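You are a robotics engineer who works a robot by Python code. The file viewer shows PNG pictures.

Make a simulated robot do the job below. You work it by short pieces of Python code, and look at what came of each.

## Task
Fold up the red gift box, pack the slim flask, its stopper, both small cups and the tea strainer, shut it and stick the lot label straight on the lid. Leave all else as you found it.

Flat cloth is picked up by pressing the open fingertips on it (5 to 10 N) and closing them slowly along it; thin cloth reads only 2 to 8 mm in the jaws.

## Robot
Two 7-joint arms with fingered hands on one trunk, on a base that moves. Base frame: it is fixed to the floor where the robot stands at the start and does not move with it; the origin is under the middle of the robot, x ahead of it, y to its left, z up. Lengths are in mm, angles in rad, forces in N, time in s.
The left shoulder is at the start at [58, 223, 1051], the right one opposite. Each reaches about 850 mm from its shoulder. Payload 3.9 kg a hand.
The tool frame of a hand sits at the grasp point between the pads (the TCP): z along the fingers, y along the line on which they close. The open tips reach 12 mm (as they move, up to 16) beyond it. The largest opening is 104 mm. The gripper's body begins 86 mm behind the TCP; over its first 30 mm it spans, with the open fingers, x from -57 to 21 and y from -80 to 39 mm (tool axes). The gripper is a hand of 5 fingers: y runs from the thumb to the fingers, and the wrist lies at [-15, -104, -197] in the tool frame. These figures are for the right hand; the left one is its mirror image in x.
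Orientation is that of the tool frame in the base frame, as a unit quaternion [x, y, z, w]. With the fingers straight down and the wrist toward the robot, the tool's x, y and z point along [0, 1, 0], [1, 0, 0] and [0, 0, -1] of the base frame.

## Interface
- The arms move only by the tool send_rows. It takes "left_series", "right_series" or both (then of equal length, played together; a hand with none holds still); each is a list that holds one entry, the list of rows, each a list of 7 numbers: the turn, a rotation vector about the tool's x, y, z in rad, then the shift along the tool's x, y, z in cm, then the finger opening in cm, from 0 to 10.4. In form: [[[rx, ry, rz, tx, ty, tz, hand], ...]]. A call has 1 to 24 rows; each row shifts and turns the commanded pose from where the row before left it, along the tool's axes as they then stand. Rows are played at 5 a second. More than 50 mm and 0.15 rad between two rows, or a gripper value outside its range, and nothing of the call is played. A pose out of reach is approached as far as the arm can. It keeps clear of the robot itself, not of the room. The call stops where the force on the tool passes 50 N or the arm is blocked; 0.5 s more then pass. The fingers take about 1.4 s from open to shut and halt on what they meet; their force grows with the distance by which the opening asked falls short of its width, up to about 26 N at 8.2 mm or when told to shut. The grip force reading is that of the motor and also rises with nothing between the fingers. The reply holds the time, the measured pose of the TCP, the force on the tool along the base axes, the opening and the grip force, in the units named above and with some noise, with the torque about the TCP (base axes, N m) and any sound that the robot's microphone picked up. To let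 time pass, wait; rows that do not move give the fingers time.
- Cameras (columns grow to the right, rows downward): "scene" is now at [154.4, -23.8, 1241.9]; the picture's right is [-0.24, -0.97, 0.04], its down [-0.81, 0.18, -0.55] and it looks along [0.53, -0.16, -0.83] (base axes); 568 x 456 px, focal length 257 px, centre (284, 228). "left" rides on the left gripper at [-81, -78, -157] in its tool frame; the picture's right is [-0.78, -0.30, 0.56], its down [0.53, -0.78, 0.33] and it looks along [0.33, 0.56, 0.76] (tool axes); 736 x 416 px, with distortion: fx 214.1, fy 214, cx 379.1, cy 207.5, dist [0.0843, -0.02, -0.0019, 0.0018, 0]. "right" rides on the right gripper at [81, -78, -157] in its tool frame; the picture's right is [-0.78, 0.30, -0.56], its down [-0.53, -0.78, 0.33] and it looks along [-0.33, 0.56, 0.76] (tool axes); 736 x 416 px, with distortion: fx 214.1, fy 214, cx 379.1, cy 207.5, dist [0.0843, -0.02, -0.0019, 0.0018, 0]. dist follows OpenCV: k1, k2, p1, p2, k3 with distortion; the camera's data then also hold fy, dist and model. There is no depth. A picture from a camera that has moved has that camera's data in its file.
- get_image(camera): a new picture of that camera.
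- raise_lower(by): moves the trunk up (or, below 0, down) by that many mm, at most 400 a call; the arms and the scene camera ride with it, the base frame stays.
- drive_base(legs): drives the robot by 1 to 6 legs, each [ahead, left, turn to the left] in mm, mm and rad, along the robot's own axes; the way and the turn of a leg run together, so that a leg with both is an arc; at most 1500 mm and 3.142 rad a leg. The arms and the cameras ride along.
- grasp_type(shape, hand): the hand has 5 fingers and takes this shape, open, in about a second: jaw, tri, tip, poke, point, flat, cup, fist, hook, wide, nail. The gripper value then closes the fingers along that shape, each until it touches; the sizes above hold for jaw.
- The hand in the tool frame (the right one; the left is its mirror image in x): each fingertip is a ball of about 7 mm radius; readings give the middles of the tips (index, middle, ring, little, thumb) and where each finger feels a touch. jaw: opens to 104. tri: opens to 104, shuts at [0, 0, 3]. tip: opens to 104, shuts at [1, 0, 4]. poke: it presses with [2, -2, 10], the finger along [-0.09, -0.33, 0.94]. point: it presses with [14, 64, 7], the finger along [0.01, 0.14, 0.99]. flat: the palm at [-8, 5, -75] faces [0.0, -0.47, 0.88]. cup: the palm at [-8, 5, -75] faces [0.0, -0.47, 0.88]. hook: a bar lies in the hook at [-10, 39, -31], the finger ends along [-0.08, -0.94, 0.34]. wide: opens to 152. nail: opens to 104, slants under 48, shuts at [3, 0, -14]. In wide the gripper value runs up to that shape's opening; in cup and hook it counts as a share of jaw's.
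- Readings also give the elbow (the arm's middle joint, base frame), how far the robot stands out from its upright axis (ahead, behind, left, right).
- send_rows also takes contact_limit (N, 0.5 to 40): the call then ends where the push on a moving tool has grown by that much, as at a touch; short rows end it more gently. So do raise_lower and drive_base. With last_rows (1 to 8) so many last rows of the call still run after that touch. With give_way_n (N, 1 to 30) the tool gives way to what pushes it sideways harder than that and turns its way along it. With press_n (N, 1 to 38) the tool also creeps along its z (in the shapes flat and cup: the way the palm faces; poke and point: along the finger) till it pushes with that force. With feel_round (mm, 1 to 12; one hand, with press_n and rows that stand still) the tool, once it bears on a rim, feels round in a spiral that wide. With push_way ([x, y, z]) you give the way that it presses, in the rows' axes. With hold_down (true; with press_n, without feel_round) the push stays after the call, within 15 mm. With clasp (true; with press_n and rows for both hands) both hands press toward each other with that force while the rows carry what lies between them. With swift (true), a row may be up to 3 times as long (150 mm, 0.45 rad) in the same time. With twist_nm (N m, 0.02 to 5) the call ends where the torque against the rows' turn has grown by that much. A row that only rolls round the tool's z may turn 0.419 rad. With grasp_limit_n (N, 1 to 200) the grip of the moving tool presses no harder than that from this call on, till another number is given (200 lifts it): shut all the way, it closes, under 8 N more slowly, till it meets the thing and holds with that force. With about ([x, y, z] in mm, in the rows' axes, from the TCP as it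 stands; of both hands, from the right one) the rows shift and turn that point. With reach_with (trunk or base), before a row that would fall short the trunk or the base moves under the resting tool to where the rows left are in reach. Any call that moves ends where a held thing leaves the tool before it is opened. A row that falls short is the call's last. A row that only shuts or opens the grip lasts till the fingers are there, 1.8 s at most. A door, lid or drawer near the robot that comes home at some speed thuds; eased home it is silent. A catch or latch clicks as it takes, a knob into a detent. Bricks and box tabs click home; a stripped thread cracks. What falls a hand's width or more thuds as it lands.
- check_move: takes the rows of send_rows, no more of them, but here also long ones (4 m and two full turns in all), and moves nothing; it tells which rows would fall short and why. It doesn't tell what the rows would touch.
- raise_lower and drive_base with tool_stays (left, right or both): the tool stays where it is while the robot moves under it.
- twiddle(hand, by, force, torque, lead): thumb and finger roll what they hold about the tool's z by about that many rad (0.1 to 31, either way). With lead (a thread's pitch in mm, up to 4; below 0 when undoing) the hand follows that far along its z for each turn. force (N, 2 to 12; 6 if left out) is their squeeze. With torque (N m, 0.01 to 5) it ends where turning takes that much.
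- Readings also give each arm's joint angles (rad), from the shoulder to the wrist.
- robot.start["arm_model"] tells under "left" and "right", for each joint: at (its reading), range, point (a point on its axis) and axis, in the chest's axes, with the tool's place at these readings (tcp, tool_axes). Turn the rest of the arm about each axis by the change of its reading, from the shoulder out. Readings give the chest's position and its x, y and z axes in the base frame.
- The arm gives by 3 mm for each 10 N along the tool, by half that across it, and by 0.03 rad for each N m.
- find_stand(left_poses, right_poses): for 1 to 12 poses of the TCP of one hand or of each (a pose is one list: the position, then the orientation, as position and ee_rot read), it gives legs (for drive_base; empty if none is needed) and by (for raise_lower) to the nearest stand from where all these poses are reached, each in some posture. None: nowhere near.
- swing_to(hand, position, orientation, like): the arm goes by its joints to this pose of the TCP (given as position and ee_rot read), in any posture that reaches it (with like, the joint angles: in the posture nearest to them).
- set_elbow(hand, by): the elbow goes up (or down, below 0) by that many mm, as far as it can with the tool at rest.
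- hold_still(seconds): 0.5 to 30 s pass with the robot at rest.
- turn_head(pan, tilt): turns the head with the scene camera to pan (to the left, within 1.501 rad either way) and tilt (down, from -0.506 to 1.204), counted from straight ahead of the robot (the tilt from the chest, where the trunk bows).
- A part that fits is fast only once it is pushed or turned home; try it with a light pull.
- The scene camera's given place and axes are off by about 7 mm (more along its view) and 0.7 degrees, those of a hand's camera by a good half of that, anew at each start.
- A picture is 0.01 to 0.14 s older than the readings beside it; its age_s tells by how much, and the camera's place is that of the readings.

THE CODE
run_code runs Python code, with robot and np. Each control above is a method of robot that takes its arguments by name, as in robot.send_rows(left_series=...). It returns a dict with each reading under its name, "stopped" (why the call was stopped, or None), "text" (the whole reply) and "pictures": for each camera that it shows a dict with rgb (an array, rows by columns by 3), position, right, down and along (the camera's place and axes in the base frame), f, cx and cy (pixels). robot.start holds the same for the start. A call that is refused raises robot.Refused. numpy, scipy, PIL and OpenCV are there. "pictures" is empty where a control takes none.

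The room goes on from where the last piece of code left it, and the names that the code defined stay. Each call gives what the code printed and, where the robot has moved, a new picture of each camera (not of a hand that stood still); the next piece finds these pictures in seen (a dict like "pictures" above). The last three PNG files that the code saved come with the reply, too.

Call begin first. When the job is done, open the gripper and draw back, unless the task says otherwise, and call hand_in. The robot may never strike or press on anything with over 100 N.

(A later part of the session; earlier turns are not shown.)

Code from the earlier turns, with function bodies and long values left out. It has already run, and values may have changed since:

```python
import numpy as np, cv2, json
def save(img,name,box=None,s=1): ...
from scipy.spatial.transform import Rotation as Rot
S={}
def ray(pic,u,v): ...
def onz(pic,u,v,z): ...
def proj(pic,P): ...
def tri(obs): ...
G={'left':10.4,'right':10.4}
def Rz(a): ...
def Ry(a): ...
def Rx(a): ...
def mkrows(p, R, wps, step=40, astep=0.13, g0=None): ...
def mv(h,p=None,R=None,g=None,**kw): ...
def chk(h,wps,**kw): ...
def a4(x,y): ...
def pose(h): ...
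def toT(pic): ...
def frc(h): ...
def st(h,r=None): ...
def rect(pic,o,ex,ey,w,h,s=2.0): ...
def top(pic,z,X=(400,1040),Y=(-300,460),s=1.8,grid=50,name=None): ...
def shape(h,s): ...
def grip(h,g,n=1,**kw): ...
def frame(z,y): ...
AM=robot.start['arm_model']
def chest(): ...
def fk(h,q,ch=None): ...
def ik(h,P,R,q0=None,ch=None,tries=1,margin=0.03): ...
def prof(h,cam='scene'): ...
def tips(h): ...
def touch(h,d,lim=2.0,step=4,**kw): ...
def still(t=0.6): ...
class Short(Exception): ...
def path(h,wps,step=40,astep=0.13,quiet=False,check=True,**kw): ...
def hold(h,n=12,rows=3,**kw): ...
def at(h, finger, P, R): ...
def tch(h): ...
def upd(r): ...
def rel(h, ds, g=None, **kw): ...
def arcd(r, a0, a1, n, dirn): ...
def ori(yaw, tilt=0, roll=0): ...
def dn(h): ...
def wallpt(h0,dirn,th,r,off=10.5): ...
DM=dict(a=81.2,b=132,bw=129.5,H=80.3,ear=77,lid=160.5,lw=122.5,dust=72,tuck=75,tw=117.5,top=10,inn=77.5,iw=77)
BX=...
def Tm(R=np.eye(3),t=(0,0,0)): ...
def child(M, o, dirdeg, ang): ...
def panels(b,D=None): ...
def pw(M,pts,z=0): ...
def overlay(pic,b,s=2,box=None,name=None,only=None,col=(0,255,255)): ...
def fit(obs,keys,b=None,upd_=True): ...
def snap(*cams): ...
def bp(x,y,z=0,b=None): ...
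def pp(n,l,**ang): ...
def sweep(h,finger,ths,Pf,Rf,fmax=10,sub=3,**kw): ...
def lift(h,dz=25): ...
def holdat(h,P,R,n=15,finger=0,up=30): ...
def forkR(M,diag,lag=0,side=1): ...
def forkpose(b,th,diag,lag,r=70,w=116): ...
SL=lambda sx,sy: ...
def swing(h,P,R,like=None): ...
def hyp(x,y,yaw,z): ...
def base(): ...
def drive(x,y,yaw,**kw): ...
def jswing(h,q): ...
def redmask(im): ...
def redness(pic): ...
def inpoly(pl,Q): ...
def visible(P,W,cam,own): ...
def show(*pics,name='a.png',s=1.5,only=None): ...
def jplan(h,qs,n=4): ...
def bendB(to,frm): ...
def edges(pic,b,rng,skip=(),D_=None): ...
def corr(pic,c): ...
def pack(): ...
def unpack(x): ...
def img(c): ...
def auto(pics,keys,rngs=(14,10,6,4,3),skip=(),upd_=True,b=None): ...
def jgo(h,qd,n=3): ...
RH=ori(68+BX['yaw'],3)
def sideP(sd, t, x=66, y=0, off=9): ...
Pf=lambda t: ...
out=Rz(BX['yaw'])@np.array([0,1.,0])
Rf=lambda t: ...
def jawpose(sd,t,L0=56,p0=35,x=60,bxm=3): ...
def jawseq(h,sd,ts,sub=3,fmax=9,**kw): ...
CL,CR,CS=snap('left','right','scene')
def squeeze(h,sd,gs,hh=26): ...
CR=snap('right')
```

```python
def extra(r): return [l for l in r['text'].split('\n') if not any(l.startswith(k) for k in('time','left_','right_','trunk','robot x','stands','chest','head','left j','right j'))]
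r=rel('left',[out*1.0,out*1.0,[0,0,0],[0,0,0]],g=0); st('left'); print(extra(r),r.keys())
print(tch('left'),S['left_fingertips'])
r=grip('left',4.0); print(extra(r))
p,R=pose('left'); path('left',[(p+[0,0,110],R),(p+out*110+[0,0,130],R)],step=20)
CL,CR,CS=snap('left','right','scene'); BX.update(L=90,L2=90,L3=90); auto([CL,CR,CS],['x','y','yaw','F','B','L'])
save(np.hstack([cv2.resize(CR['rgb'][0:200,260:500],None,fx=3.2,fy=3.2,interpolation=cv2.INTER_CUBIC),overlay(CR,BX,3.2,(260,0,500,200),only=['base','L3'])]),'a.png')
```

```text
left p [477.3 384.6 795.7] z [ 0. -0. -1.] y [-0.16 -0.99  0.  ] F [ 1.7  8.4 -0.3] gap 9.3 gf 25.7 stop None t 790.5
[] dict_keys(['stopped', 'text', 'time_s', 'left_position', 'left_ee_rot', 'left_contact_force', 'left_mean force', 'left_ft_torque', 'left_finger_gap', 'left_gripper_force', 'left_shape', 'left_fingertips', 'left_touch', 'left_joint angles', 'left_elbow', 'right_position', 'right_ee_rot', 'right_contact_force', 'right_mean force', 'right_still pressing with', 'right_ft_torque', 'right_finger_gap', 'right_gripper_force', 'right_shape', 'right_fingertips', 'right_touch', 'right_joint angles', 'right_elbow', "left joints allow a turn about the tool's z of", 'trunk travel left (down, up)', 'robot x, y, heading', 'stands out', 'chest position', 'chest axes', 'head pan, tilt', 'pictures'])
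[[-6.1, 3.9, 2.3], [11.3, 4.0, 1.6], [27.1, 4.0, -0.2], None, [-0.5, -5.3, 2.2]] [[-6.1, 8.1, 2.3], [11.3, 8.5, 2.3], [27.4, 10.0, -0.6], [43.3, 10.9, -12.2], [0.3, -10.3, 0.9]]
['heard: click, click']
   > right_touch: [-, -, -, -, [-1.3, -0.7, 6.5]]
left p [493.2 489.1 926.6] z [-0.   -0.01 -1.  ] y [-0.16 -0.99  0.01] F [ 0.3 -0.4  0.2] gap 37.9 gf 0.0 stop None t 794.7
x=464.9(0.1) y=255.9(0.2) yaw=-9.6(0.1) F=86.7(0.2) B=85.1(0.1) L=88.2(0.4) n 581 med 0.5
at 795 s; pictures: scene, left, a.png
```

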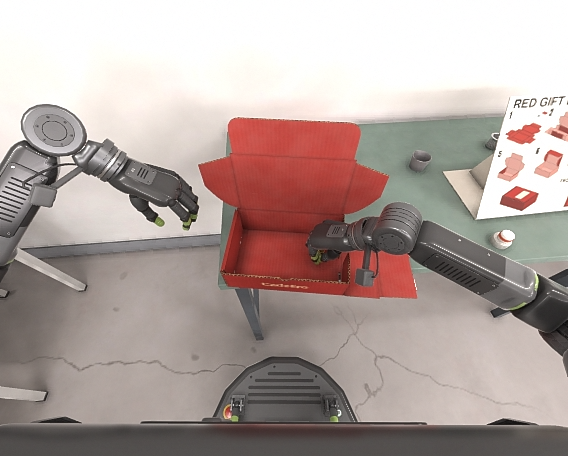

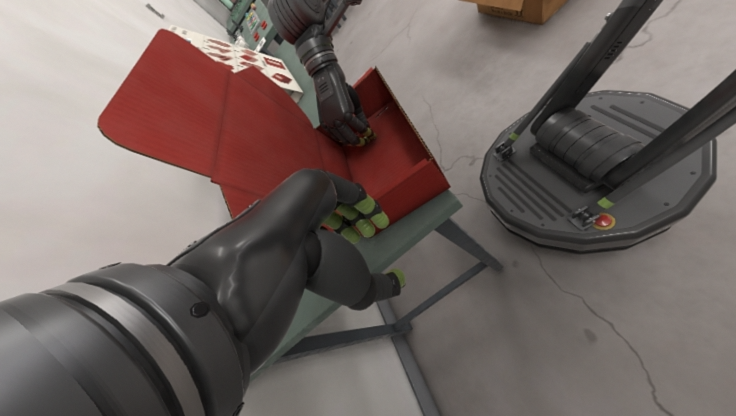

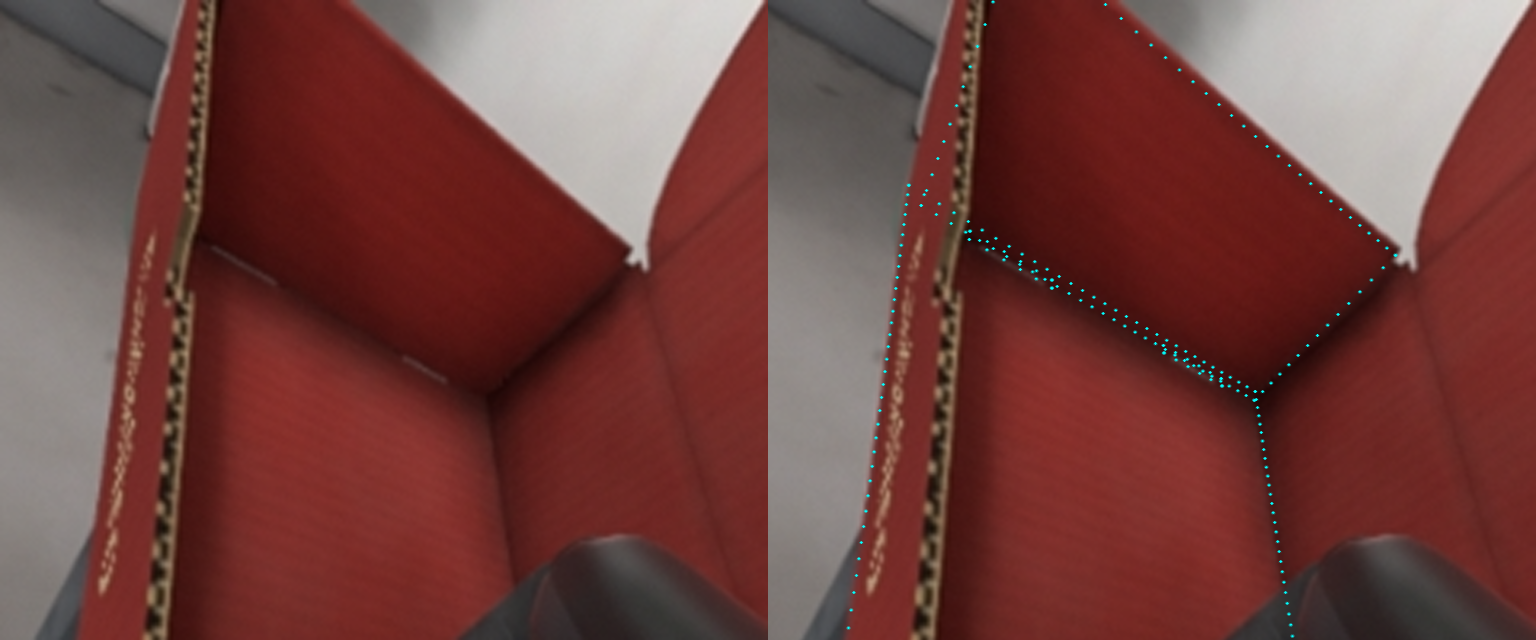

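```python
lift('right',22)
path('right',[(bp(0,-78,135),RH),(bp(-30,-300,150),ori(80+BX['yaw'],20))],step=30)
grip('left',0,grasp_limit_n=10)
RH=ori(-68+BX['yaw'],3)
path('left',[(bp(0,68,130),RH)])
path('left',[(bp(0,68,19),RH)],step=25,check=False,contact_limit=4)
hold('left',14,push_way=dn('left')); print(tch('left'))
shape('right','nail'); grip('right',4.6,grasp_limit_n=200)
CL,CR,CS=snap('left','right','scene'); auto([CL,CR,CS],['x','y','yaw','F','B','FR','BR']); show(CL,CR)
```

```text
right p [387.4 -35.4 930.3] z [ 0.11  0.33 -0.94] y [0.31 0.89 0.34] F [-0.2 -0.4  0. ] gap 0.1 gf 10.3 stop None t 800.0
left p [478.1 324.  912.7] z [ 0.01 -0.05 -1.  ] y [ 0.21 -0.98  0.05] F [-0.8  0.3 -0.3] gap 0.3 gf 9.4 stop None t 804.6
left p [475.5 321.7 799.2] z [ 0.02 -0.05 -1.  ] y [ 0.22 -0.98  0.05] F [-0.2  0.2  0.6] gap 0.3 gf 9.8 stop None t 809.7
left p [475.9 321.7 795. ] z [ 0.02 -0.06 -1.  ] y [ 0.22 -0.97  0.06] F [ 1.2  1.2 15.7] gap 0.3 gf 9.8 stop None t 810.7
[[-7.1, 4.5, 8.4], None, None, None, [-0.4, -2.8, 6.6]]
x=466.4(0.1) y=255.7(0.2) yaw=-9.7(0.0) F=86.7(0.2) B=85.0(0.1) FR=84.5(1.3) BR=93.3(0.8) n 632 med 0.5
at 814 s; pictures: scene, right, left, a.png
```

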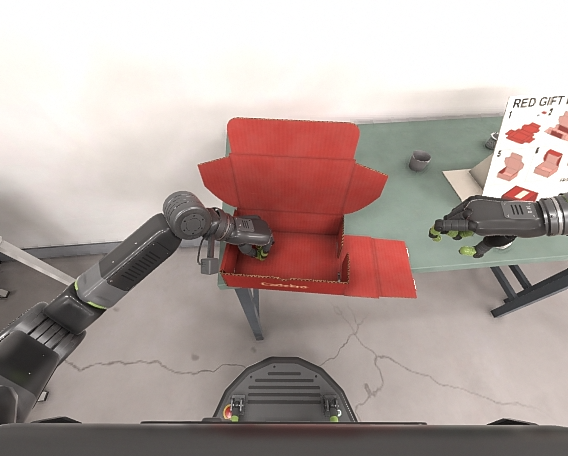

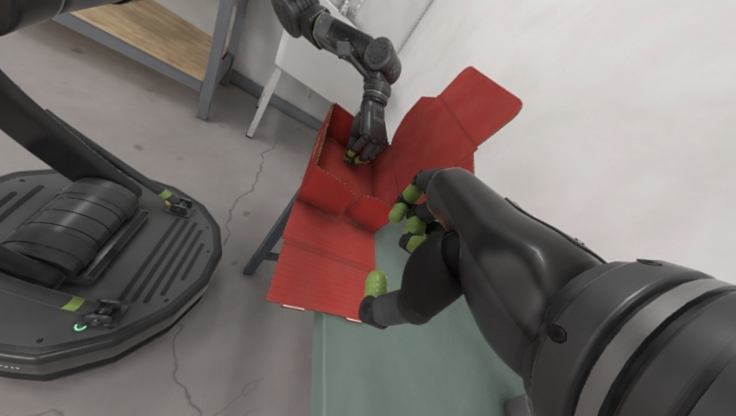

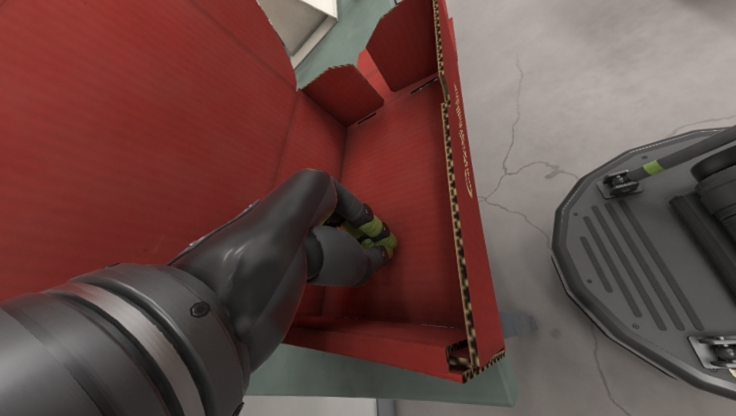

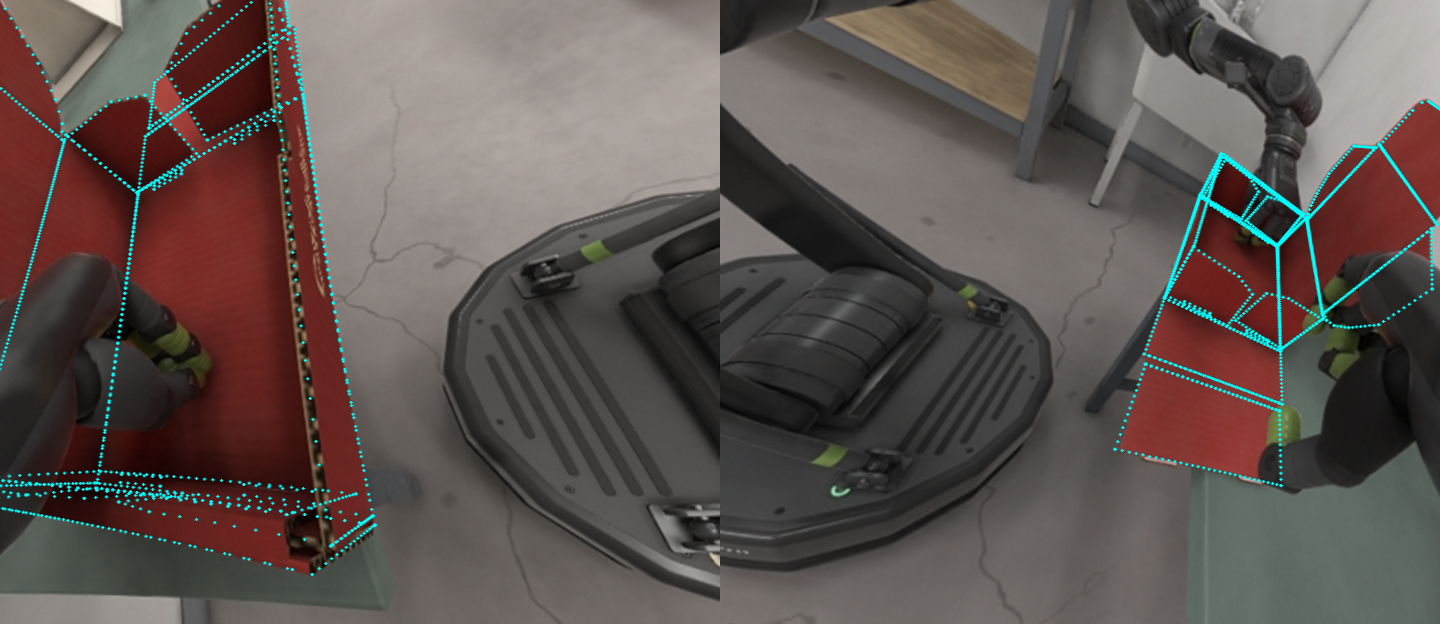

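```python
Pf=lambda t: sideP('R',t,x=68,y=np.interp(t,[20,90],[-45,-25]))
Rf=lambda t: ori(90+BX['yaw'],np.interp(t,[0,35,100,125,150],[36,25,5,5,-2]))
out=Rz(BX['yaw'])@np.array([0,-1.,0])
P0=Pf(0)+[0,0,-6]; print(P0)
path('right',[(at('right',4,P0+out*45+[0,0,60],Rf(0)),Rf(0))])
path('right',[(at('right',4,P0+out*38,Rf(0)),Rf(0))],step=15,contact_limit=3)
r=path('right',[(at('right',4,P0,Rf(0)),Rf(0))],step=10,contact_limit=2.5); print(tips('right')[[0,4]],P0)
if not r['stopped']:
    r=sweep('right',4,[0,12,28,44,60,75,90,105,125],Pf,Rf,sub=4,fmax=6)
    CL,CR,CS=snap('left','right','scene'); BX.update(R=90,R2=28,R3=28,FR=90,BR=92); auto([CL,CR,CS],['x','y','yaw','F','B','R','R3']); show(CL,CR)
```

```text
[372.967 -23.54  766.5  ]
   > left_touch: [[-6.8, 4.0, 7.9], -, -, -, -]
right p [373.2 -34.7 834.3] z [ 0.1   0.58 -0.81] y [0.14 0.79 0.59] F [ 2.1 -0.2  0.3] gap 45.9 gf 0.0 stop None t 815.5
   > left_touch: [[-7.0, 3.4, 7.9], -, -, -, [-1.1, -2.9, 6.7]]
right p [371.3 -29.9 771.4] z [ 0.1   0.58 -0.81] y [0.14 0.8  0.58] F [-0.5 -0.7 -0.1] gap 45.9 gf 0.0 stop None t 818.4
   > left_touch: [[-7.1, 2.8, 7.7], -, -, -, [-1.4, -3.7, 7.2]]
right p [378.1   7.8 772.5] z [ 0.1   0.58 -0.81] y [0.14 0.8  0.58] F [0.5 0.1 0.2] gap 45.9 gf 0.0 stop None t 820.4
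[[380.352  23.308 801.099]
 [371.89  -23.991 766.859]] [372.967 -23.54  766.5  ]
12 [373. -20. 817.] err 1 F [-0.4 -0.1 -0.6] [(4, [2.0, -23.8, -19.4])] oth [-1.7  1.1 14.1] 
28 [382.   2. 872.] err 3 F [-1.6 -0.6 -1.3] [(4, [0.4, -25.3, -17.6])] oth [-0.5  1.  13.8] 
44 [391.  36. 904.] err 3 F [ 0.3 -0.8 -0.2] [(4, [0.5, -22.5, -14.7])] oth [-1.8  0.9 14. ] 
60 [398.  69. 929.] err 4 F [-0.7 -0.1 -0.8] [(4, [1.8, -24.7, -14.0])] oth [-1.3 -0.1 14.2] 
75 [411. 106. 936.] err 3 F [-0.1 -0.9 -0.3] [(4, [-0.5, -24.9, -9.6])] oth [-0.4  2.1 15.5] 
90 [424. 148. 937.] err 2 F [ 0.4 -1.9 -0.3] [(4, [-1.9, -26.0, -6.4])] oth [-1.   2.6 15.7] 
105 [426. 166. 930.] err 1 F [ 0.3 -1.4  1.8] [(4, [-3.3, -26.3, -6.1])] oth [-1.4  1.6 15.4] 
125 [428. 185. 915.] err 1 F [-0.7 -1.9  1.4] [(4, [-2.5, -24.8, -5.8])] oth [-1.2  1.1 14.6] 
x=466.5(0.1) y=256.2(0.1) yaw=-9.8(0.1) F=87.0(0.2) B=85.4(0.1) R=89.1(0.1) R3=32.1(0.3) n 476 med 0.5
at 832 s; pictures: scene, right, a.png
```

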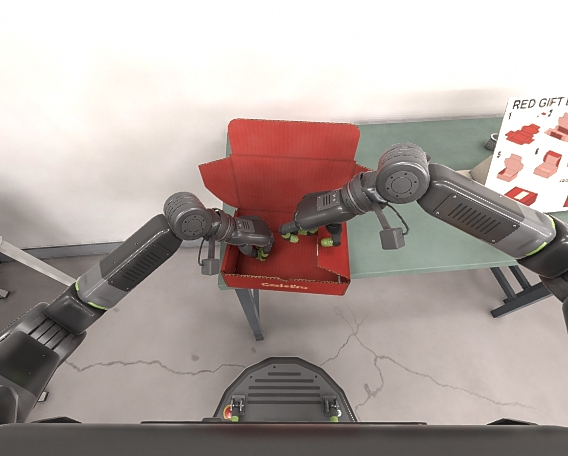

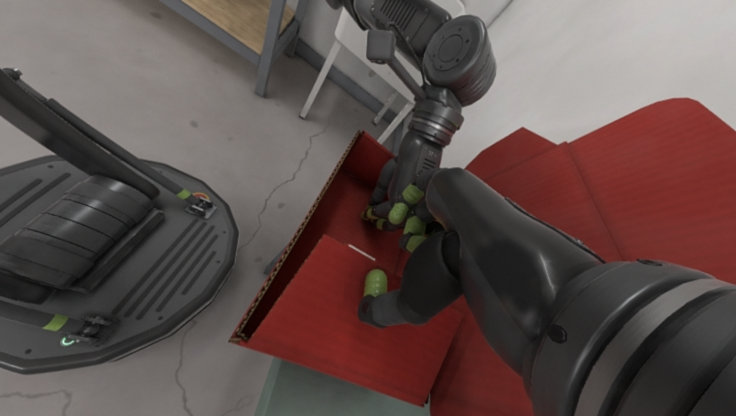

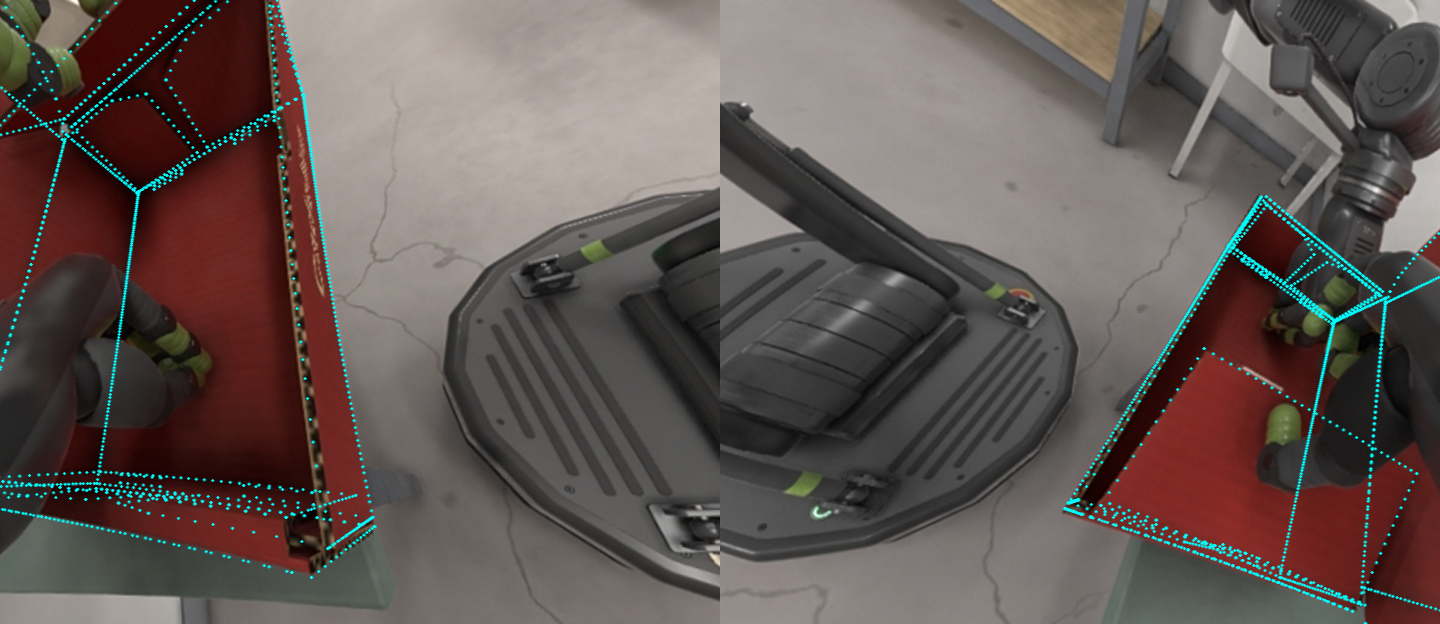

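```python
Rf=lambda t: ori(90+BX['yaw'],np.interp(t,[0,35,100,125,150],[36,25,5,5,1]))
r=sweep('right',4,[125,136,146],Pf,Rf,sub=3,fmax=6)
Pf2=lambda t: sideP('R',t,x=68,y=-25)
r=sweep('right',4,[146,125,100,82,68,50],Pf2,Rf,sub=3,fmax=6)
p,R=pose('right'); path('right',[(p+out*25+[0,0,10],R),(p+out*30+[0,0,70],R),(p+out*120+[0,0,80],R)],step=25)
CL,CR,CS=snap('left','right','scene'); BX.update(R=57,R2=16,R3=16); auto([CL,CR,CS],['x','y','yaw','F','B','R','R3'],rngs=(20,14,10,6,4))
shape('right','jaw'); grip('right',9.0)
P,R,g=jawpose('R',13,p0=30)
path('right',[(P+out*25+[0,0,40],R),(P,R)],step=25)
jawseq('right','R',[13,35,57,75,90,110],p0=30)
CL,CR,CS=snap('left','right','scene'); BX.update(R=90,R2=55,R3=55); auto([CL,CR,CS],['x','y','yaw','F','B','R','R3']); show(CL,CR)
```

```text
136 [431. 192. 903.] err 2 F [-0.7 -0.   0.9] [(4, [-2.0, -25.6, -6.1])] oth [-1.1  1.6 14.9] 
146 [433. 202. 891.] err 4 F [ 0.8 -0.7  1.6] [(4, [-2.5, -24.5, -7.5])] oth [-2.   1.  15.6] 
125 [428. 184. 915.] err 2 F [ 0.  -0.6  0.8] [(4, [-2.3, -25.8, -6.4])] oth [-0.8  1.6 14.8] 
100 [425. 160. 934.] err 0 F [-0.  -0.2 -0.5] None oth [-0.3  0.8 14.5] 
82 [418. 127. 938.] err 2 F [ 0.3 -0.1  0. ] None oth [-0.   1.9 13.7] 
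68 [414.  89. 933.] err 2 F [ 0.7  0.  -0.2] None oth [ 0.1  2.3 14.7] 
50 [403.  45. 915.] err 2 F [-0.6 -0.3 -0.4] None oth [-0.2  1.6 13.8] 
   > left_touch: [-, -, -, -, [-1.1, -1.9, 7.1]]
right p [388.8 -40.2 992.5] z [ 0.06  0.34 -0.94] y [0.16 0.92 0.35] F [-0.  -0.2  0. ] gap 45.0 gf 0.1 stop None t 842.9
x=466.6(0.1) y=255.4(0.2) yaw=-9.7(0.1) F=86.6(0.2) B=85.1(0.1) R=56.8(0.2) R3=17.9(0.4) n 618 med 0.6
   > left_touch: [-, -, -, -, [-1.7, -3.1, 7.3]]
right p [414.4  -1.6 877.8] z [ 0.09  0.57 -0.82] y [0.14 0.81 0.57] F [-0.4  0.3  0.7] gap 87.5 gf 0.1 stop None t 847.0
35 mid u,h -20.0 143.0 thumb -110.0 94.0 gap 84.8 gf 0.1 F [-0.4  0.5  0.4] None oth [-0.1  2.8 13.8] 
57 mid u,h 52.0 129.0 thumb -39.0 97.0 gap 77.8 gf 0.0 F [ 0.2 -0.6  0. ] [1] oth [ 0.1  1.4 13.9] 
75 mid u,h 61.0 111.0 thumb -24.0 102.0 gap 69.2 gf 0.1 F [-0.3 -1.1  0.3] [0, 1] oth [ 0.3  0.7 14.1] 
90 mid u,h 67.0 96.0 thumb -12.0 97.0 gap 64.7 gf 0.0 F [ 0.  -1.1  1.8] [1] oth [ 0.1  1.3 14.5] 
110 mid u,h 68.0 72.0 thumb -10.0 73.0 gap 61.2 gf 0.1 F [0.  0.4 0.8] [1] oth [ 1.1  1.3 14.3] 
x=465.5(0.1) y=255.3(0.2) yaw=-9.6(0.1) F=87.5(0.2) B=85.1(0.1) R=89.8(0.2) R3=58.4(0.6) n 494 med 0.7
at 854 s; pictures: scene, right, a.png
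```

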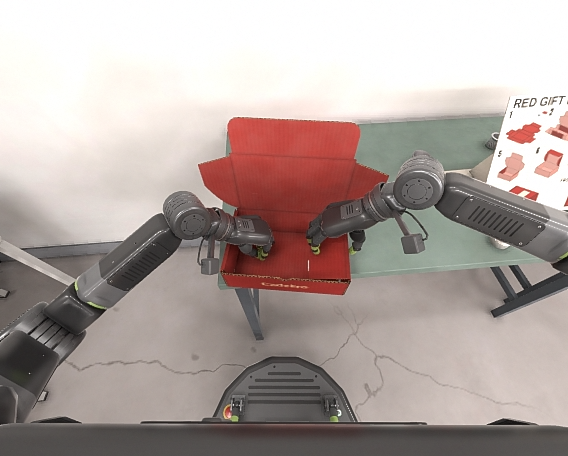

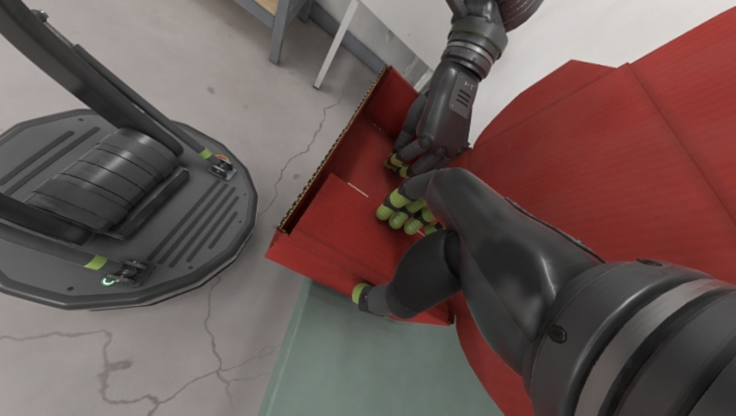

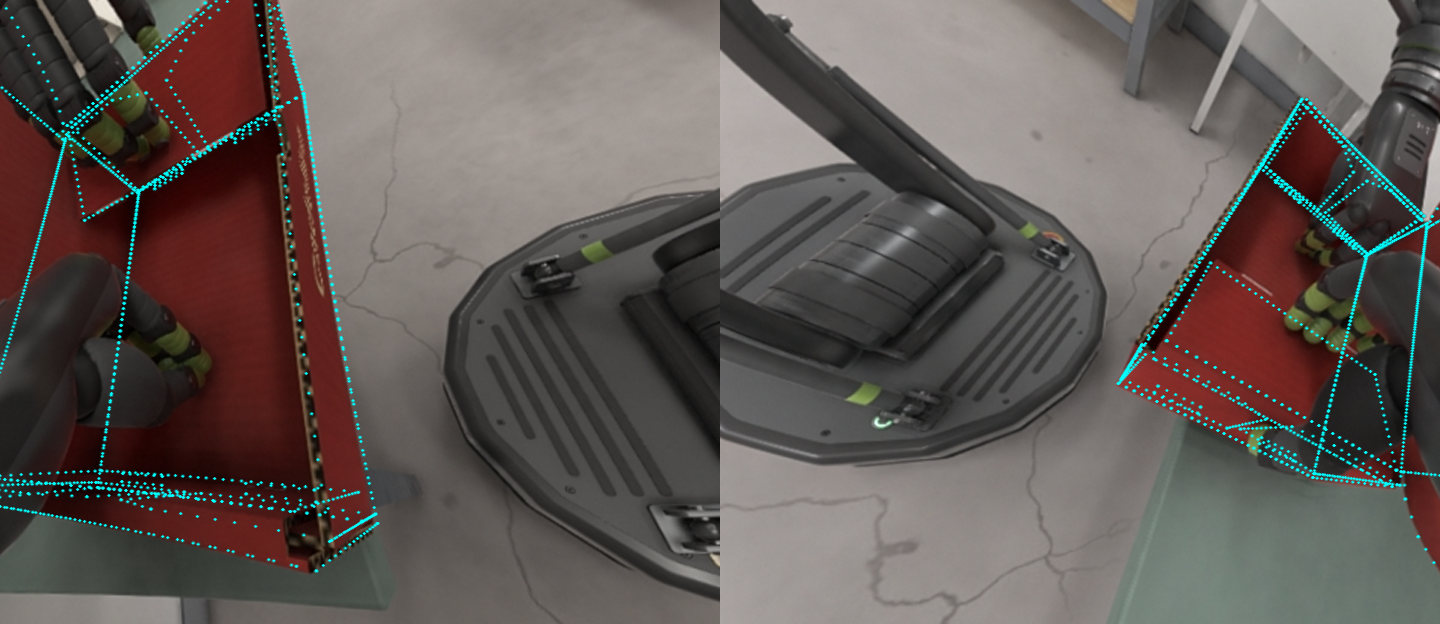

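```python
jawseq('right','R',[110,123,135,150,161],p0=30)
def squeeze(h,sd,gs,hh=26):
    s=1 if sd=='L' else -1;o='left' if h=='right' else 'right'
    for g in gs:
        R=ori(-90*s+BX['yaw'],0); gg=max(g,13)
        P=bp(3-11,s*(133+3-gg/2),hh+3.7)
        p,R0=pose(h); rows=mkrows(p,R0,[((p+P)/2,R,g/10),(P,R,g/10)])+[[0,0,0,0,0,0,g/10]]*3; G[h]=g/10
        r=upd(robot.send_rows(**{h+'_series':[rows]}))
        t=tch(h); t=[i for i,x in enumerate(t) if x] if t else None
        M=panels(BX)['base'][0]; tp=(tips(h)-M[:3,3])@M[:3,:3]
        print(g,'u',(133-abs(tp[:,1])).round(),'gap',S[h+'_finger_gap'],'gf',S[h+'_gripper_force'],'F',frc(h).round(1),t,'oth',frc(o).round(1),extra(r))
        if np.linalg.norm(frc(h))>14: print('BREAK');break
squeeze('right','R',[26],hh=22)
squeeze('right','R',[30,23,17,11],hh=14)
CL=snap('left'); save(CL['rgb'],'a.png',(280,0,520,200),4)
```

```text
123 mid u,h 62.0 60.0 thumb -8.0 62.0 gap 53.4 gf 0.7 F [-1.3 -1.1  2.7] [1, 4] oth [-0.9  0.7 13.9] 
135 mid u,h 58.0 46.0 thumb -11.0 47.0 gap 53.8 gf 0.1 F [0.9 0.7 2.4] [1] oth [ 0.7  1.9 14.2] 
150 mid u,h 46.0 35.0 thumb -8.0 36.0 gap 38.2 gf 1.8 F [-1.2 -0.1  1.7] [0, 1, 4] oth [ 0.   1.5 15.1] 
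161 mid u,h 36.0 30.0 thumb -8.0 29.0 gap 31.3 gf 2.4 F [-0.4 -1.6  3. ] [0, 1, 4] oth [ 0.2  1.5 13.7] 
26 u [30. 31. 30. 29. -8.] gap 27.3 gf 5.8 F [-1.8 -1.2  9.7] [0, 1, 2, 4] oth [ 0.8  0.4 12.8] []
30 u [35. 35. 34. 33. -8.] gap 29.2 gf 0.0 F [1.  0.6 4.2] [0, 1, 2, 4] oth [-0.3  1.2 14.9] []
23 u [29. 30. 29. 25. -8.] gap 24.5 gf 8.4 F [-0.2  1.5  2.4] [0, 1, 2, 4] oth [-0.3  1.3 13.5] []
17 u [ 17.  18.  17.  16. -10.] gap 14.9 gf 1.6 F [ 0.4  0.4 -0.2] [0, 3, 4] oth [-1.4  1.  14.7] []
11 u [18. 18. 17. 14. -8.] gap 12.8 gf 5.8 F [-1.2  1.3 -0.4] [0, 1, 2, 3, 4] oth [-0.4  1.2 14.8] []
at 869 s; pictures: scene, right, a.png
```

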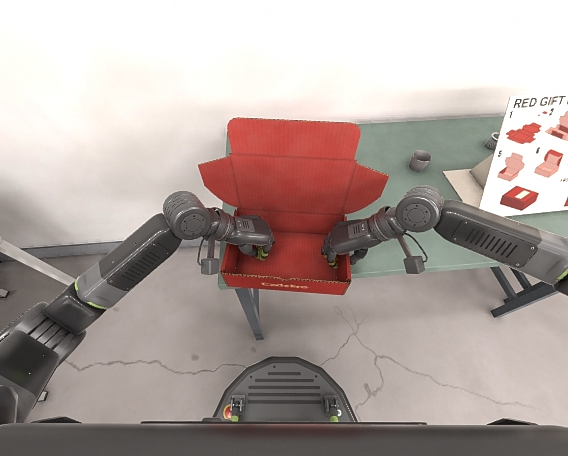

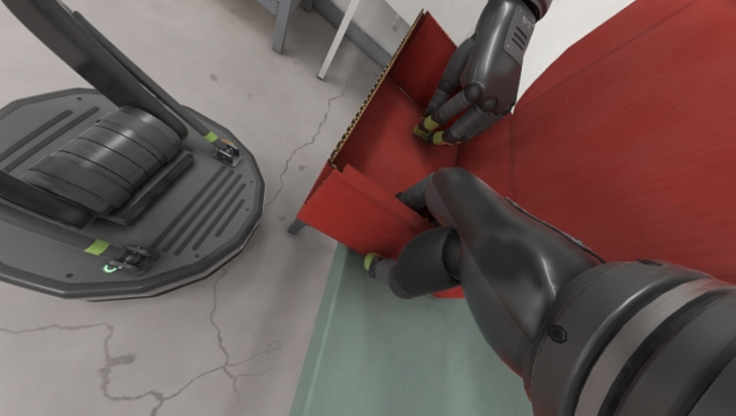

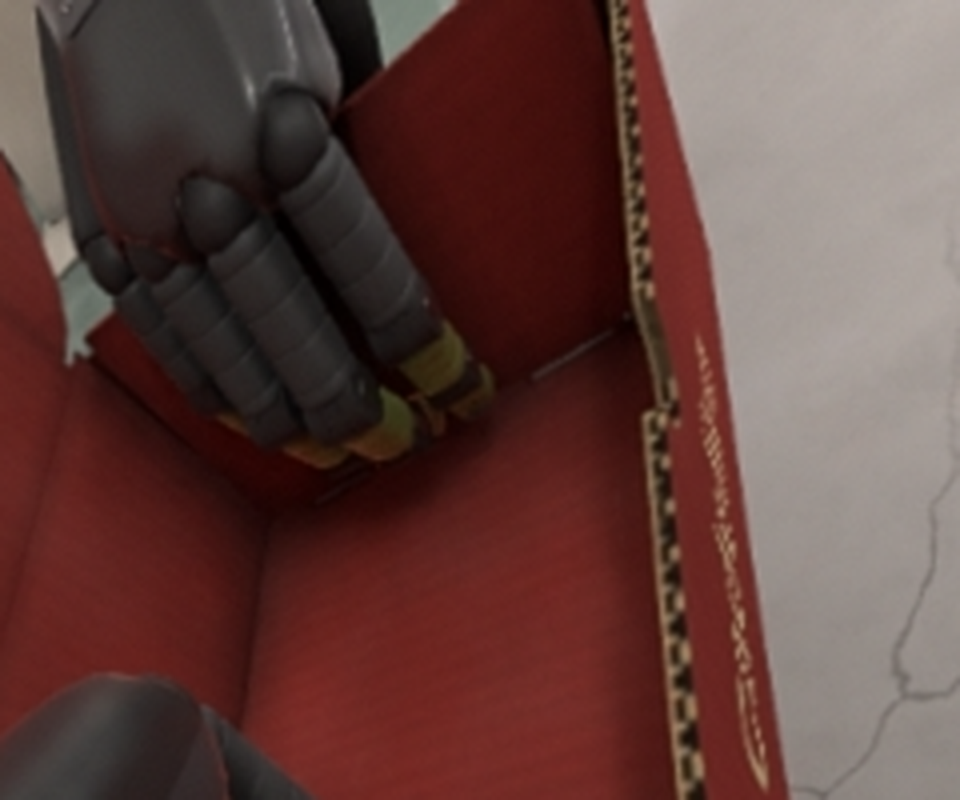

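```python
squeeze('right','R',[6,0],hh=14)
r=grip('right',4.0); print(extra(r))
r=still(1); print(extra(r))
p,R=pose('right'); r=path('right',[(p+[0,0,110],R),(p+out*110+[0,0,130],R)],step=20); print(extra(r))
CL,CR,CS=snap('left','right','scene'); BX.update(R=90,R2=90,R3=90); auto([CL,CR,CS],['x','y','yaw','F','B','R'])
save(np.hstack([cv2.resize(CL['rgb'][0:200,280:520],None,fx=3.2,fy=3.2,interpolation=cv2.INTER_CUBIC),overlay(CL,BX,3.2,(280,0,520,200),only=['base','R3'])]),'a.png')
```

```text
6 u [13. 14. 13. 12. -8.] gap 10.5 gf 11.9 F [-0.3 -1.5 -3.7] [0, 1, 2, 3, 4] oth [-1.3  2.5 14.7] []
0 u [12. 13. 13. 13. -7.] gap 6.9 gf 26.5 F [ 0.2 -2.9 -4.2] [0, 1, 2, 3, 4] oth [-0.1  2.5 14.8] []
['heard: click, click']
[]
   > left_touch: [-, -, -, -, [-1.3, -1.8, 6.7]]
right p [417.9  23.9 930.7] z [ 0.    0.01 -1.  ] y [0.17 0.99 0.01] F [0.1 0.3 0.1] gap 40.5 gf 0.2 stop None t 878.1
[]
x=466.4(0.1) y=255.7(0.2) yaw=-9.8(0.1) F=87.0(0.2) B=85.3(0.1) R=87.6(0.3) n 587 med 0.5
at 878 s; pictures: scene, right, a.png
```

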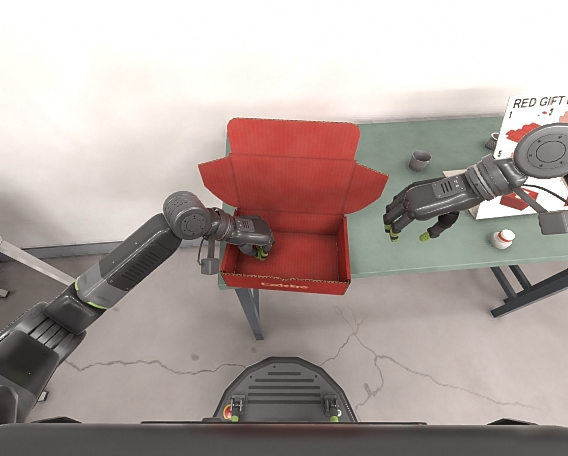

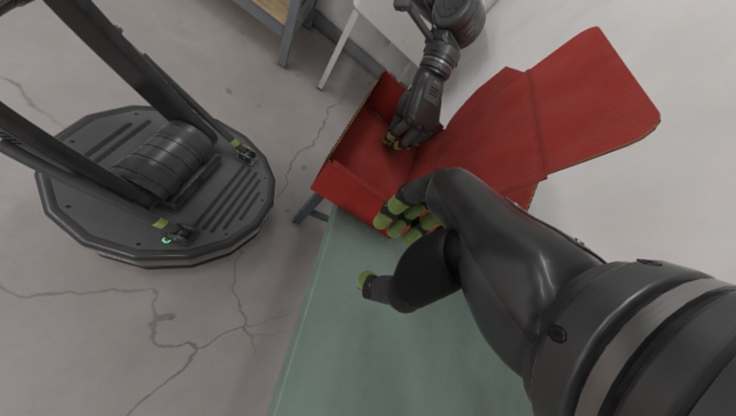

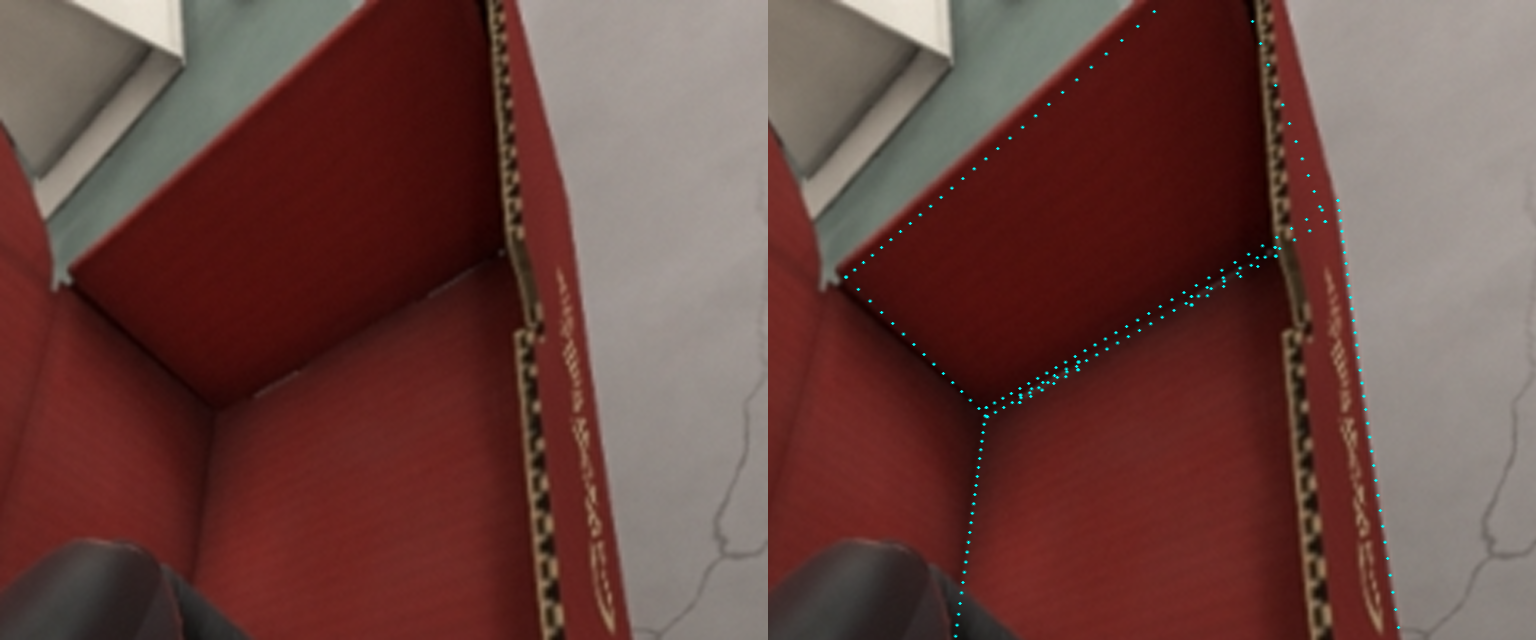

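```python
def both(wl,wr,step=10,astep=0.03,**kw):
    # wl, wr: lists of (pos,R,g) of equal length, played together
    rows={'left':[],'right':[]};cur={h:pose(h) for h in rows}
    for a,b in zip(wl,wr):
        n=1
        for h,w in(('left',a),('right',b)):
            n=max(n,int(np.ceil(np.linalg.norm(np.array(w[0])-cur[h][0])/step)),int(np.ceil(np.linalg.norm(Rot.from_matrix(cur[h][1].T@w[1]).as_rotvec())/astep)))
        for h,w in(('left',a),('right',b)):
            p,R=cur[h];rv=Rot.from_matrix(R.T@w[1]).as_rotvec();d=(np.array(w[0])-p)/n;dR=Rot.from_rotvec(rv/n).as_matrix()
            for i in range(n):
                rows[h].append(list(map(float,list(rv/n)+list(R.T@d/10)+[w[2]])));R=R@dR
            cur[h]=(np.array(w[0],float),w[1]);G[h]=w[2]
    if len(rows['left'])<=24:
        t=robot.check_move(left_series=[rows['left']],right_series=[rows['right']])['text']
        if 'every row is in reach' not in t: raise Short(t.split('\n')[0])
    for i in range(0,len(rows['left']),24):
        r=upd(robot.send_rows(left_series=[rows['left'][i:i+24]],right_series=[rows['right'][i:i+24]],**kw))
        if extra(r): print(extra(r))
        if r['stopped']: break
    st('left');st('right');return r
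def wallgrip(b,s,h=60): return bp(-12,s*129,h,b),ori(-90*s+b['yaw'],0)
lift('left',22); path('left',[(bp(0,70,125),RH)],quiet=True); grip('left',4.5)
for h,s in(('left',1),('right',-1)):
    P,R=wallgrip(BX,s); path(h,[(P+[0,0,60],R)],quiet=True); path(h,[(P,R)],step=20,contact_limit=4)
    grip(h,0,grasp_limit_n=10); st(h)
b2=dict(BX,x=528,y=160,yaw=0)
bs=[dict(BX,**{k:BX[k]+(b2[k]-BX[k])*t for k in('x','y','yaw')}) for t in(0.33,0.66,1)]
both([wallgrip(b,1)+(0,) for b in bs],[wallgrip(b,-1)+(0,) for b in bs],step=8)
```

```text
left p [474.4 385.8 840.9] z [ 0.    0.01 -1.  ] y [-0.17 -0.99 -0.01] F [ 0.7 -0.1  0.4] gap 44.2 gf 0.1 stop None t 885.6
left p [474.3 385.8 841. ] z [ 0.    0.01 -1.  ] y [-0.17 -0.99 -0.01] F [-0.1 -0.2 -0.2] gap 4.7 gf 10.0 stop None t 888.0
   > left_touch: [[-6.4, 2.4, 4.2], [10.7, 1.4, 4.2], -, [43.0, -1.3, -12.0], [-0.1, -8.3, 2.8]]
   > left_touch: [[-5.8, 2.2, 4.2], [9.7, 0.8, 4.0], -, [42.7, -0.4, -12.2], [0.3, -8.4, 3.3]]
right p [434.3 130.9 842.3] z [-0. -0. -1.] y [ 0.17  0.99 -0.  ] F [0.  0.  0.4] gap 40.5 gf 0.0 stop None t 892.8
right p [434.  131.  842.5] z [-0.01 -0.   -1.  ] y [ 0.17  0.99 -0.  ] F [ 1.   3.  -0.6] gap 6.3 gf 9.9 stop None t 894.8
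left p [517.6 287.6 839.8] z [-0.01  0.   -1.  ] y [-0. -1. -0.] F [ 1.  -4.   0.8] gap 4.1 gf 10.1 stop None t 899.2
right p [514.4  30.8 842. ] z [ 0.  0. -1.] y [0. 1. 0.] F [-0.7  2.7  1. ] gap 6.5 gf 10.3 stop None t 899.2
at 899 s; pictures: scene, right, left
```

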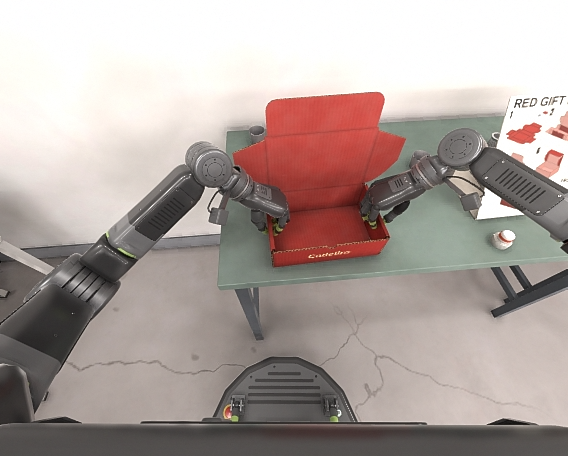

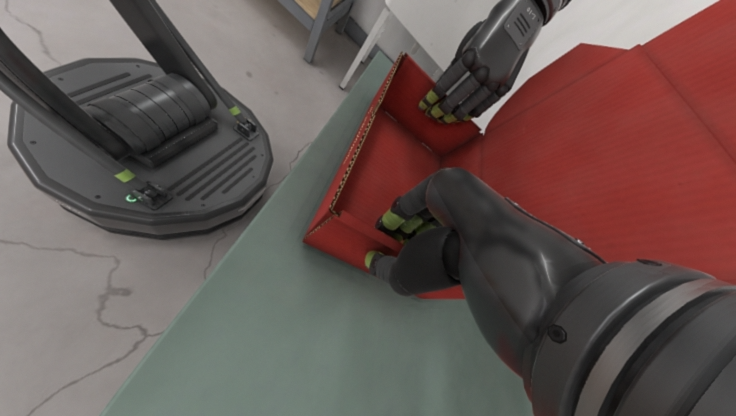

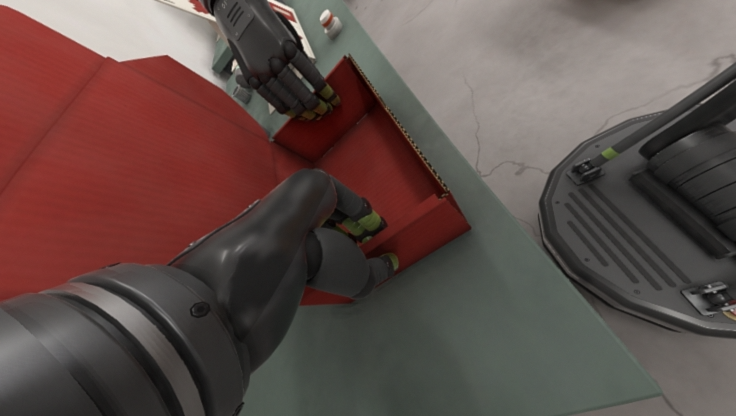

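```python
print(BX); print(DM)
st('left'); st('right')
```

```text
{'x': 466.3952870454828, 'y': 255.65045373971495, 'z': 781.5, 'yaw': -9.80482942598811, 'pitch': 0, 'roll': 0, 'F': 87.02006316308588, 'B': 85.26406243233936, 'FL': 90, 'FR': 90, 'BL': 90, 'BR': 92, 'L': 88.18012312498638, 'R': 87.58748978077227, 'L2': 90, 'R2': 90, 'L3': 90, 'R3': 90, 'lid': 2.041060748961022, 'DL': 0.4576219620887542, 'DR': 2.0933296462813167, 'T': 0.1872643578144753}
{'a': 82, 'b': 133, 'bw': 130, 'H': 80, 'ear': 78, 'lid': 160.3, 'lw': 122.2, 'dust': 72.3, 'tuck': 74.7, 'tw': 117.6, 'top': 10, 'inn': 78, 'iw': 77.8}
left p [517.6 287.6 839.8] z [-0.01  0.   -1.  ] y [-0. -1. -0.] F [ 1.  -4.   0.8] gap 4.1 gf 10.1 stop None t 899.2
right p [514.4  30.8 842. ] z [ 0.  0. -1.] y [0. 1. 0.] F [-0.7  2.7  1. ] gap 6.5 gf 10.3 stop None t 899.2
at 899 s; pictures: none, as the robot has not moved
```

```python
BX.update(x=528,y=160,yaw=0)
```

```text
at 899 s; pictures: none, as the robot has not moved
```

```python
pl,Rl=pose('left');pr,Rr=pose('right')
both([(pl,Rl,4.0)],[(pr,Rr,4.0)])
still(0.6)
pl,Rl=pose('left');pr,Rr=pose('right')
both([(pl+[0,0,100],Rl,4.0)],[(pr+[0,0,100],Rr,4.0)],step=20)
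pics=snap('scene','left','right')
auto(pics,['x','y','yaw','F','B','lid','DL','DR','T'])
show(*pics)
```

```text
left p [517.5 287.9 840.3] z [-0.01  0.   -1.  ] y [-0. -1. -0.] F [-1.2 -0.6  1.1] gap 39.0 gf 0.0 stop None t 901.2
right p [513.3  28.7 843.9] z [ 0.  0. -1.] y [0. 1. 0.] F [ 0.8 -0.2 -0.3] gap 39.3 gf 0.0 stop None t 901.2
left p [517.  288.7 940.2] z [-0.01  0.   -1.  ] y [-0. -1. -0.] F [-0.1 -0.6  0.3] gap 39.0 gf 0.1 stop None t 903.2
right p [515.   29.5 943.9] z [ 0.01  0.   -1.  ] y [0. 1. 0.] F [ 0.5 -0.4 -0.3] gap 39.3 gf 0.0 stop None t 903.2
x=536.1(0.1) y=162.9(0.2) yaw=2.7(0.1) F=87.2(0.3) B=84.9(0.1) lid=1.8(0.1) DL=0.1(0.5) DR=0.9(0.4) T=-0.1(0.7) n 611 med 0.7
at 903 s; pictures: scene, right, left
```

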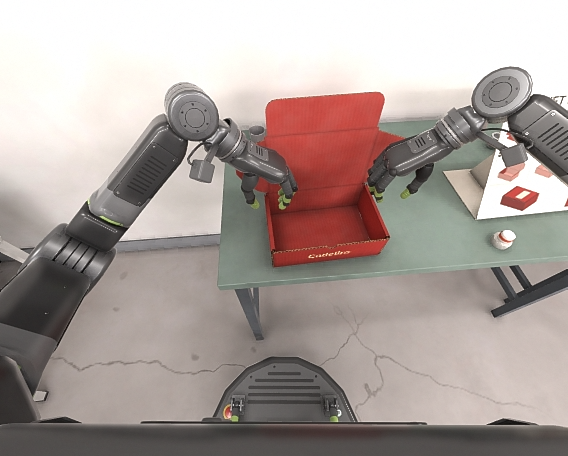

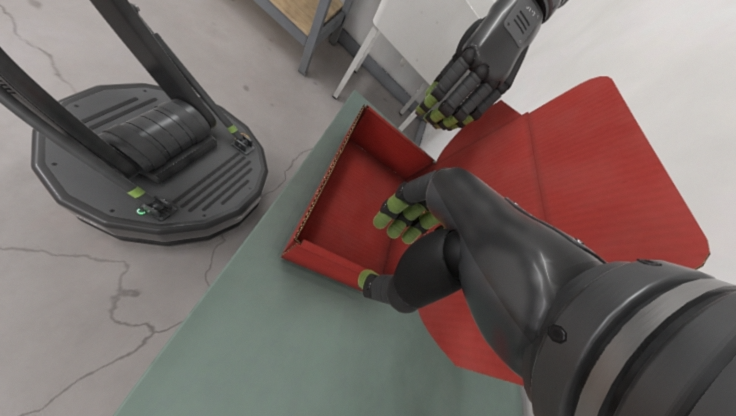

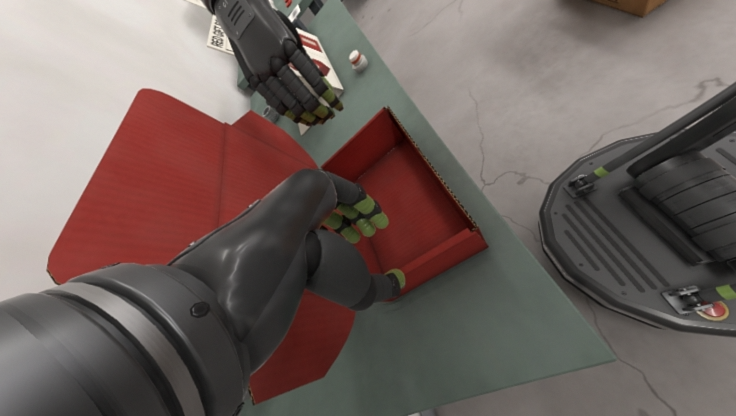

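```python
print(base(),chest())
print(np.round(S['left_joints'],2) if 'left_joints' in S else list(S.keys()))
```

```text
(np.float64(75.63287992854133), np.float64(293.99089692321235), np.float64(-5.271211715203574)) (array([  61.062,  298.529, 1152.2  ]), array([[ 0.994,  0.089,  0.058],
       [-0.089,  0.996, -0.006],
       [-0.059,  0.001,  0.998]]))
['stopped', 'time_s', 'left_position', 'left_ee_rot', 'left_contact_force', 'left_ft_torque', 'left_finger_gap', 'left_gripper_force', 'left_shape', 'left_fingertips', 'left_joint angles', 'left_elbow', 'right_position', 'right_ee_rot', 'right_contact_force', 'right_ft_torque', 'right_finger_gap', 'right_gripper_force', 'right_shape', 'right_fingertips', 'right_joint angles', 'right_elbow', 'trunk travel left (down, up)', 'robot x, y, heading', 'stands out', 'chest position', 'chest axes', 'head pan, tilt', 'arm_model', "left joints allow a turn about the tool's z of", 'taken', "right joints allow a turn about the tool's z of", 'right hand out of reach, approached as far as the arm can', 'left_mean force', 'right_mean force', 'left hand out of reach, approached as far as the arm can', 'stopped in row 10 (left hand)', 'stopped in row 6 (left hand)', 'left_still pressing with', 'stopped in row 7 (right hand)', 'right_still pressing with', 'stopped in row 5 (left hand)', 'stopped in row 2 (left hand)', 'heard']
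at 903 s; pictures: none, as the robot has not moved
```

```python
QN=[0.7,0.8,-0.8,2.0,1.2,-1.3,0.5]
for h in('left','right'): print(h,S[h+'_joint angles'],AM[h]['range'])
PL=np.array([450,500,1020.]);PR=np.array([420,30,1020.])
eL,qL=ik('left',PL,ori(-10,15),QN);print(eL,qL.round(2));jplan('left',[qL])
for q0 in (QN,[-0.7,-0.8,0.8,2.0,-1.2,-1.3,-0.5],[0.7,-0.8,0.8,2.0,-1.2,-1.3,-0.5]):
    eR,qR=ik('right',PR,ori(10,15),q0);print(eR,qR.round(2))
```

```text
left [1.009, 0.403, -0.742, 1.766, 1.337, -1.573, -0.435] [[-1.15192, 2.96706], [-0.40143, 2.56563], [-2.56563, 2.56563], [0.03491, 2.51327], [-2.86234, 2.86234], [-2.00713, 2.00713], [-3.00197, 3.00197]]
right [1.269, 0.935, -1.075, 1.587, 1.92, -1.445, -1.056] [[-1.15192, 2.96706], [-0.40143, 2.56563], [-2.56563, 2.56563], [0.03491, 2.51327], [-2.86234, 2.86234], [-2.00713, 2.00713], [-3.00197, 3.00197]]
0.3896744953555492 [ 1.31  1.32 -0.96  2.48  1.12 -1.38  1.04]
[525. 359. 965.] elbow [ 376.  680. 1021.] wrist [ 501.  447. 1169.]
[520. 417. 988.] elbow [ 348.  739. 1060.] wrist [ 459.  489. 1191.]
[ 503.  465. 1009.] elbow [ 303.  788. 1098.] wrist [ 409.  524. 1203.]
[ 476.  503. 1026.] elbow [ 244.  823. 1130.] wrist [ 354.  552. 1208.]
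0.2015967671005329 [ 1.24  1.47 -0.97  2.48  1.14 -1.08  0.83]
0.20196071389539383 [ 0.55  0.54  0.16  2.48  0.9  -1.98  0.32]
0.20196061177617347 [ 0.55  0.54  0.16  2.48  0.9  -1.98  0.32]
at 903 s; pictures: none, as the robot has not moved
```

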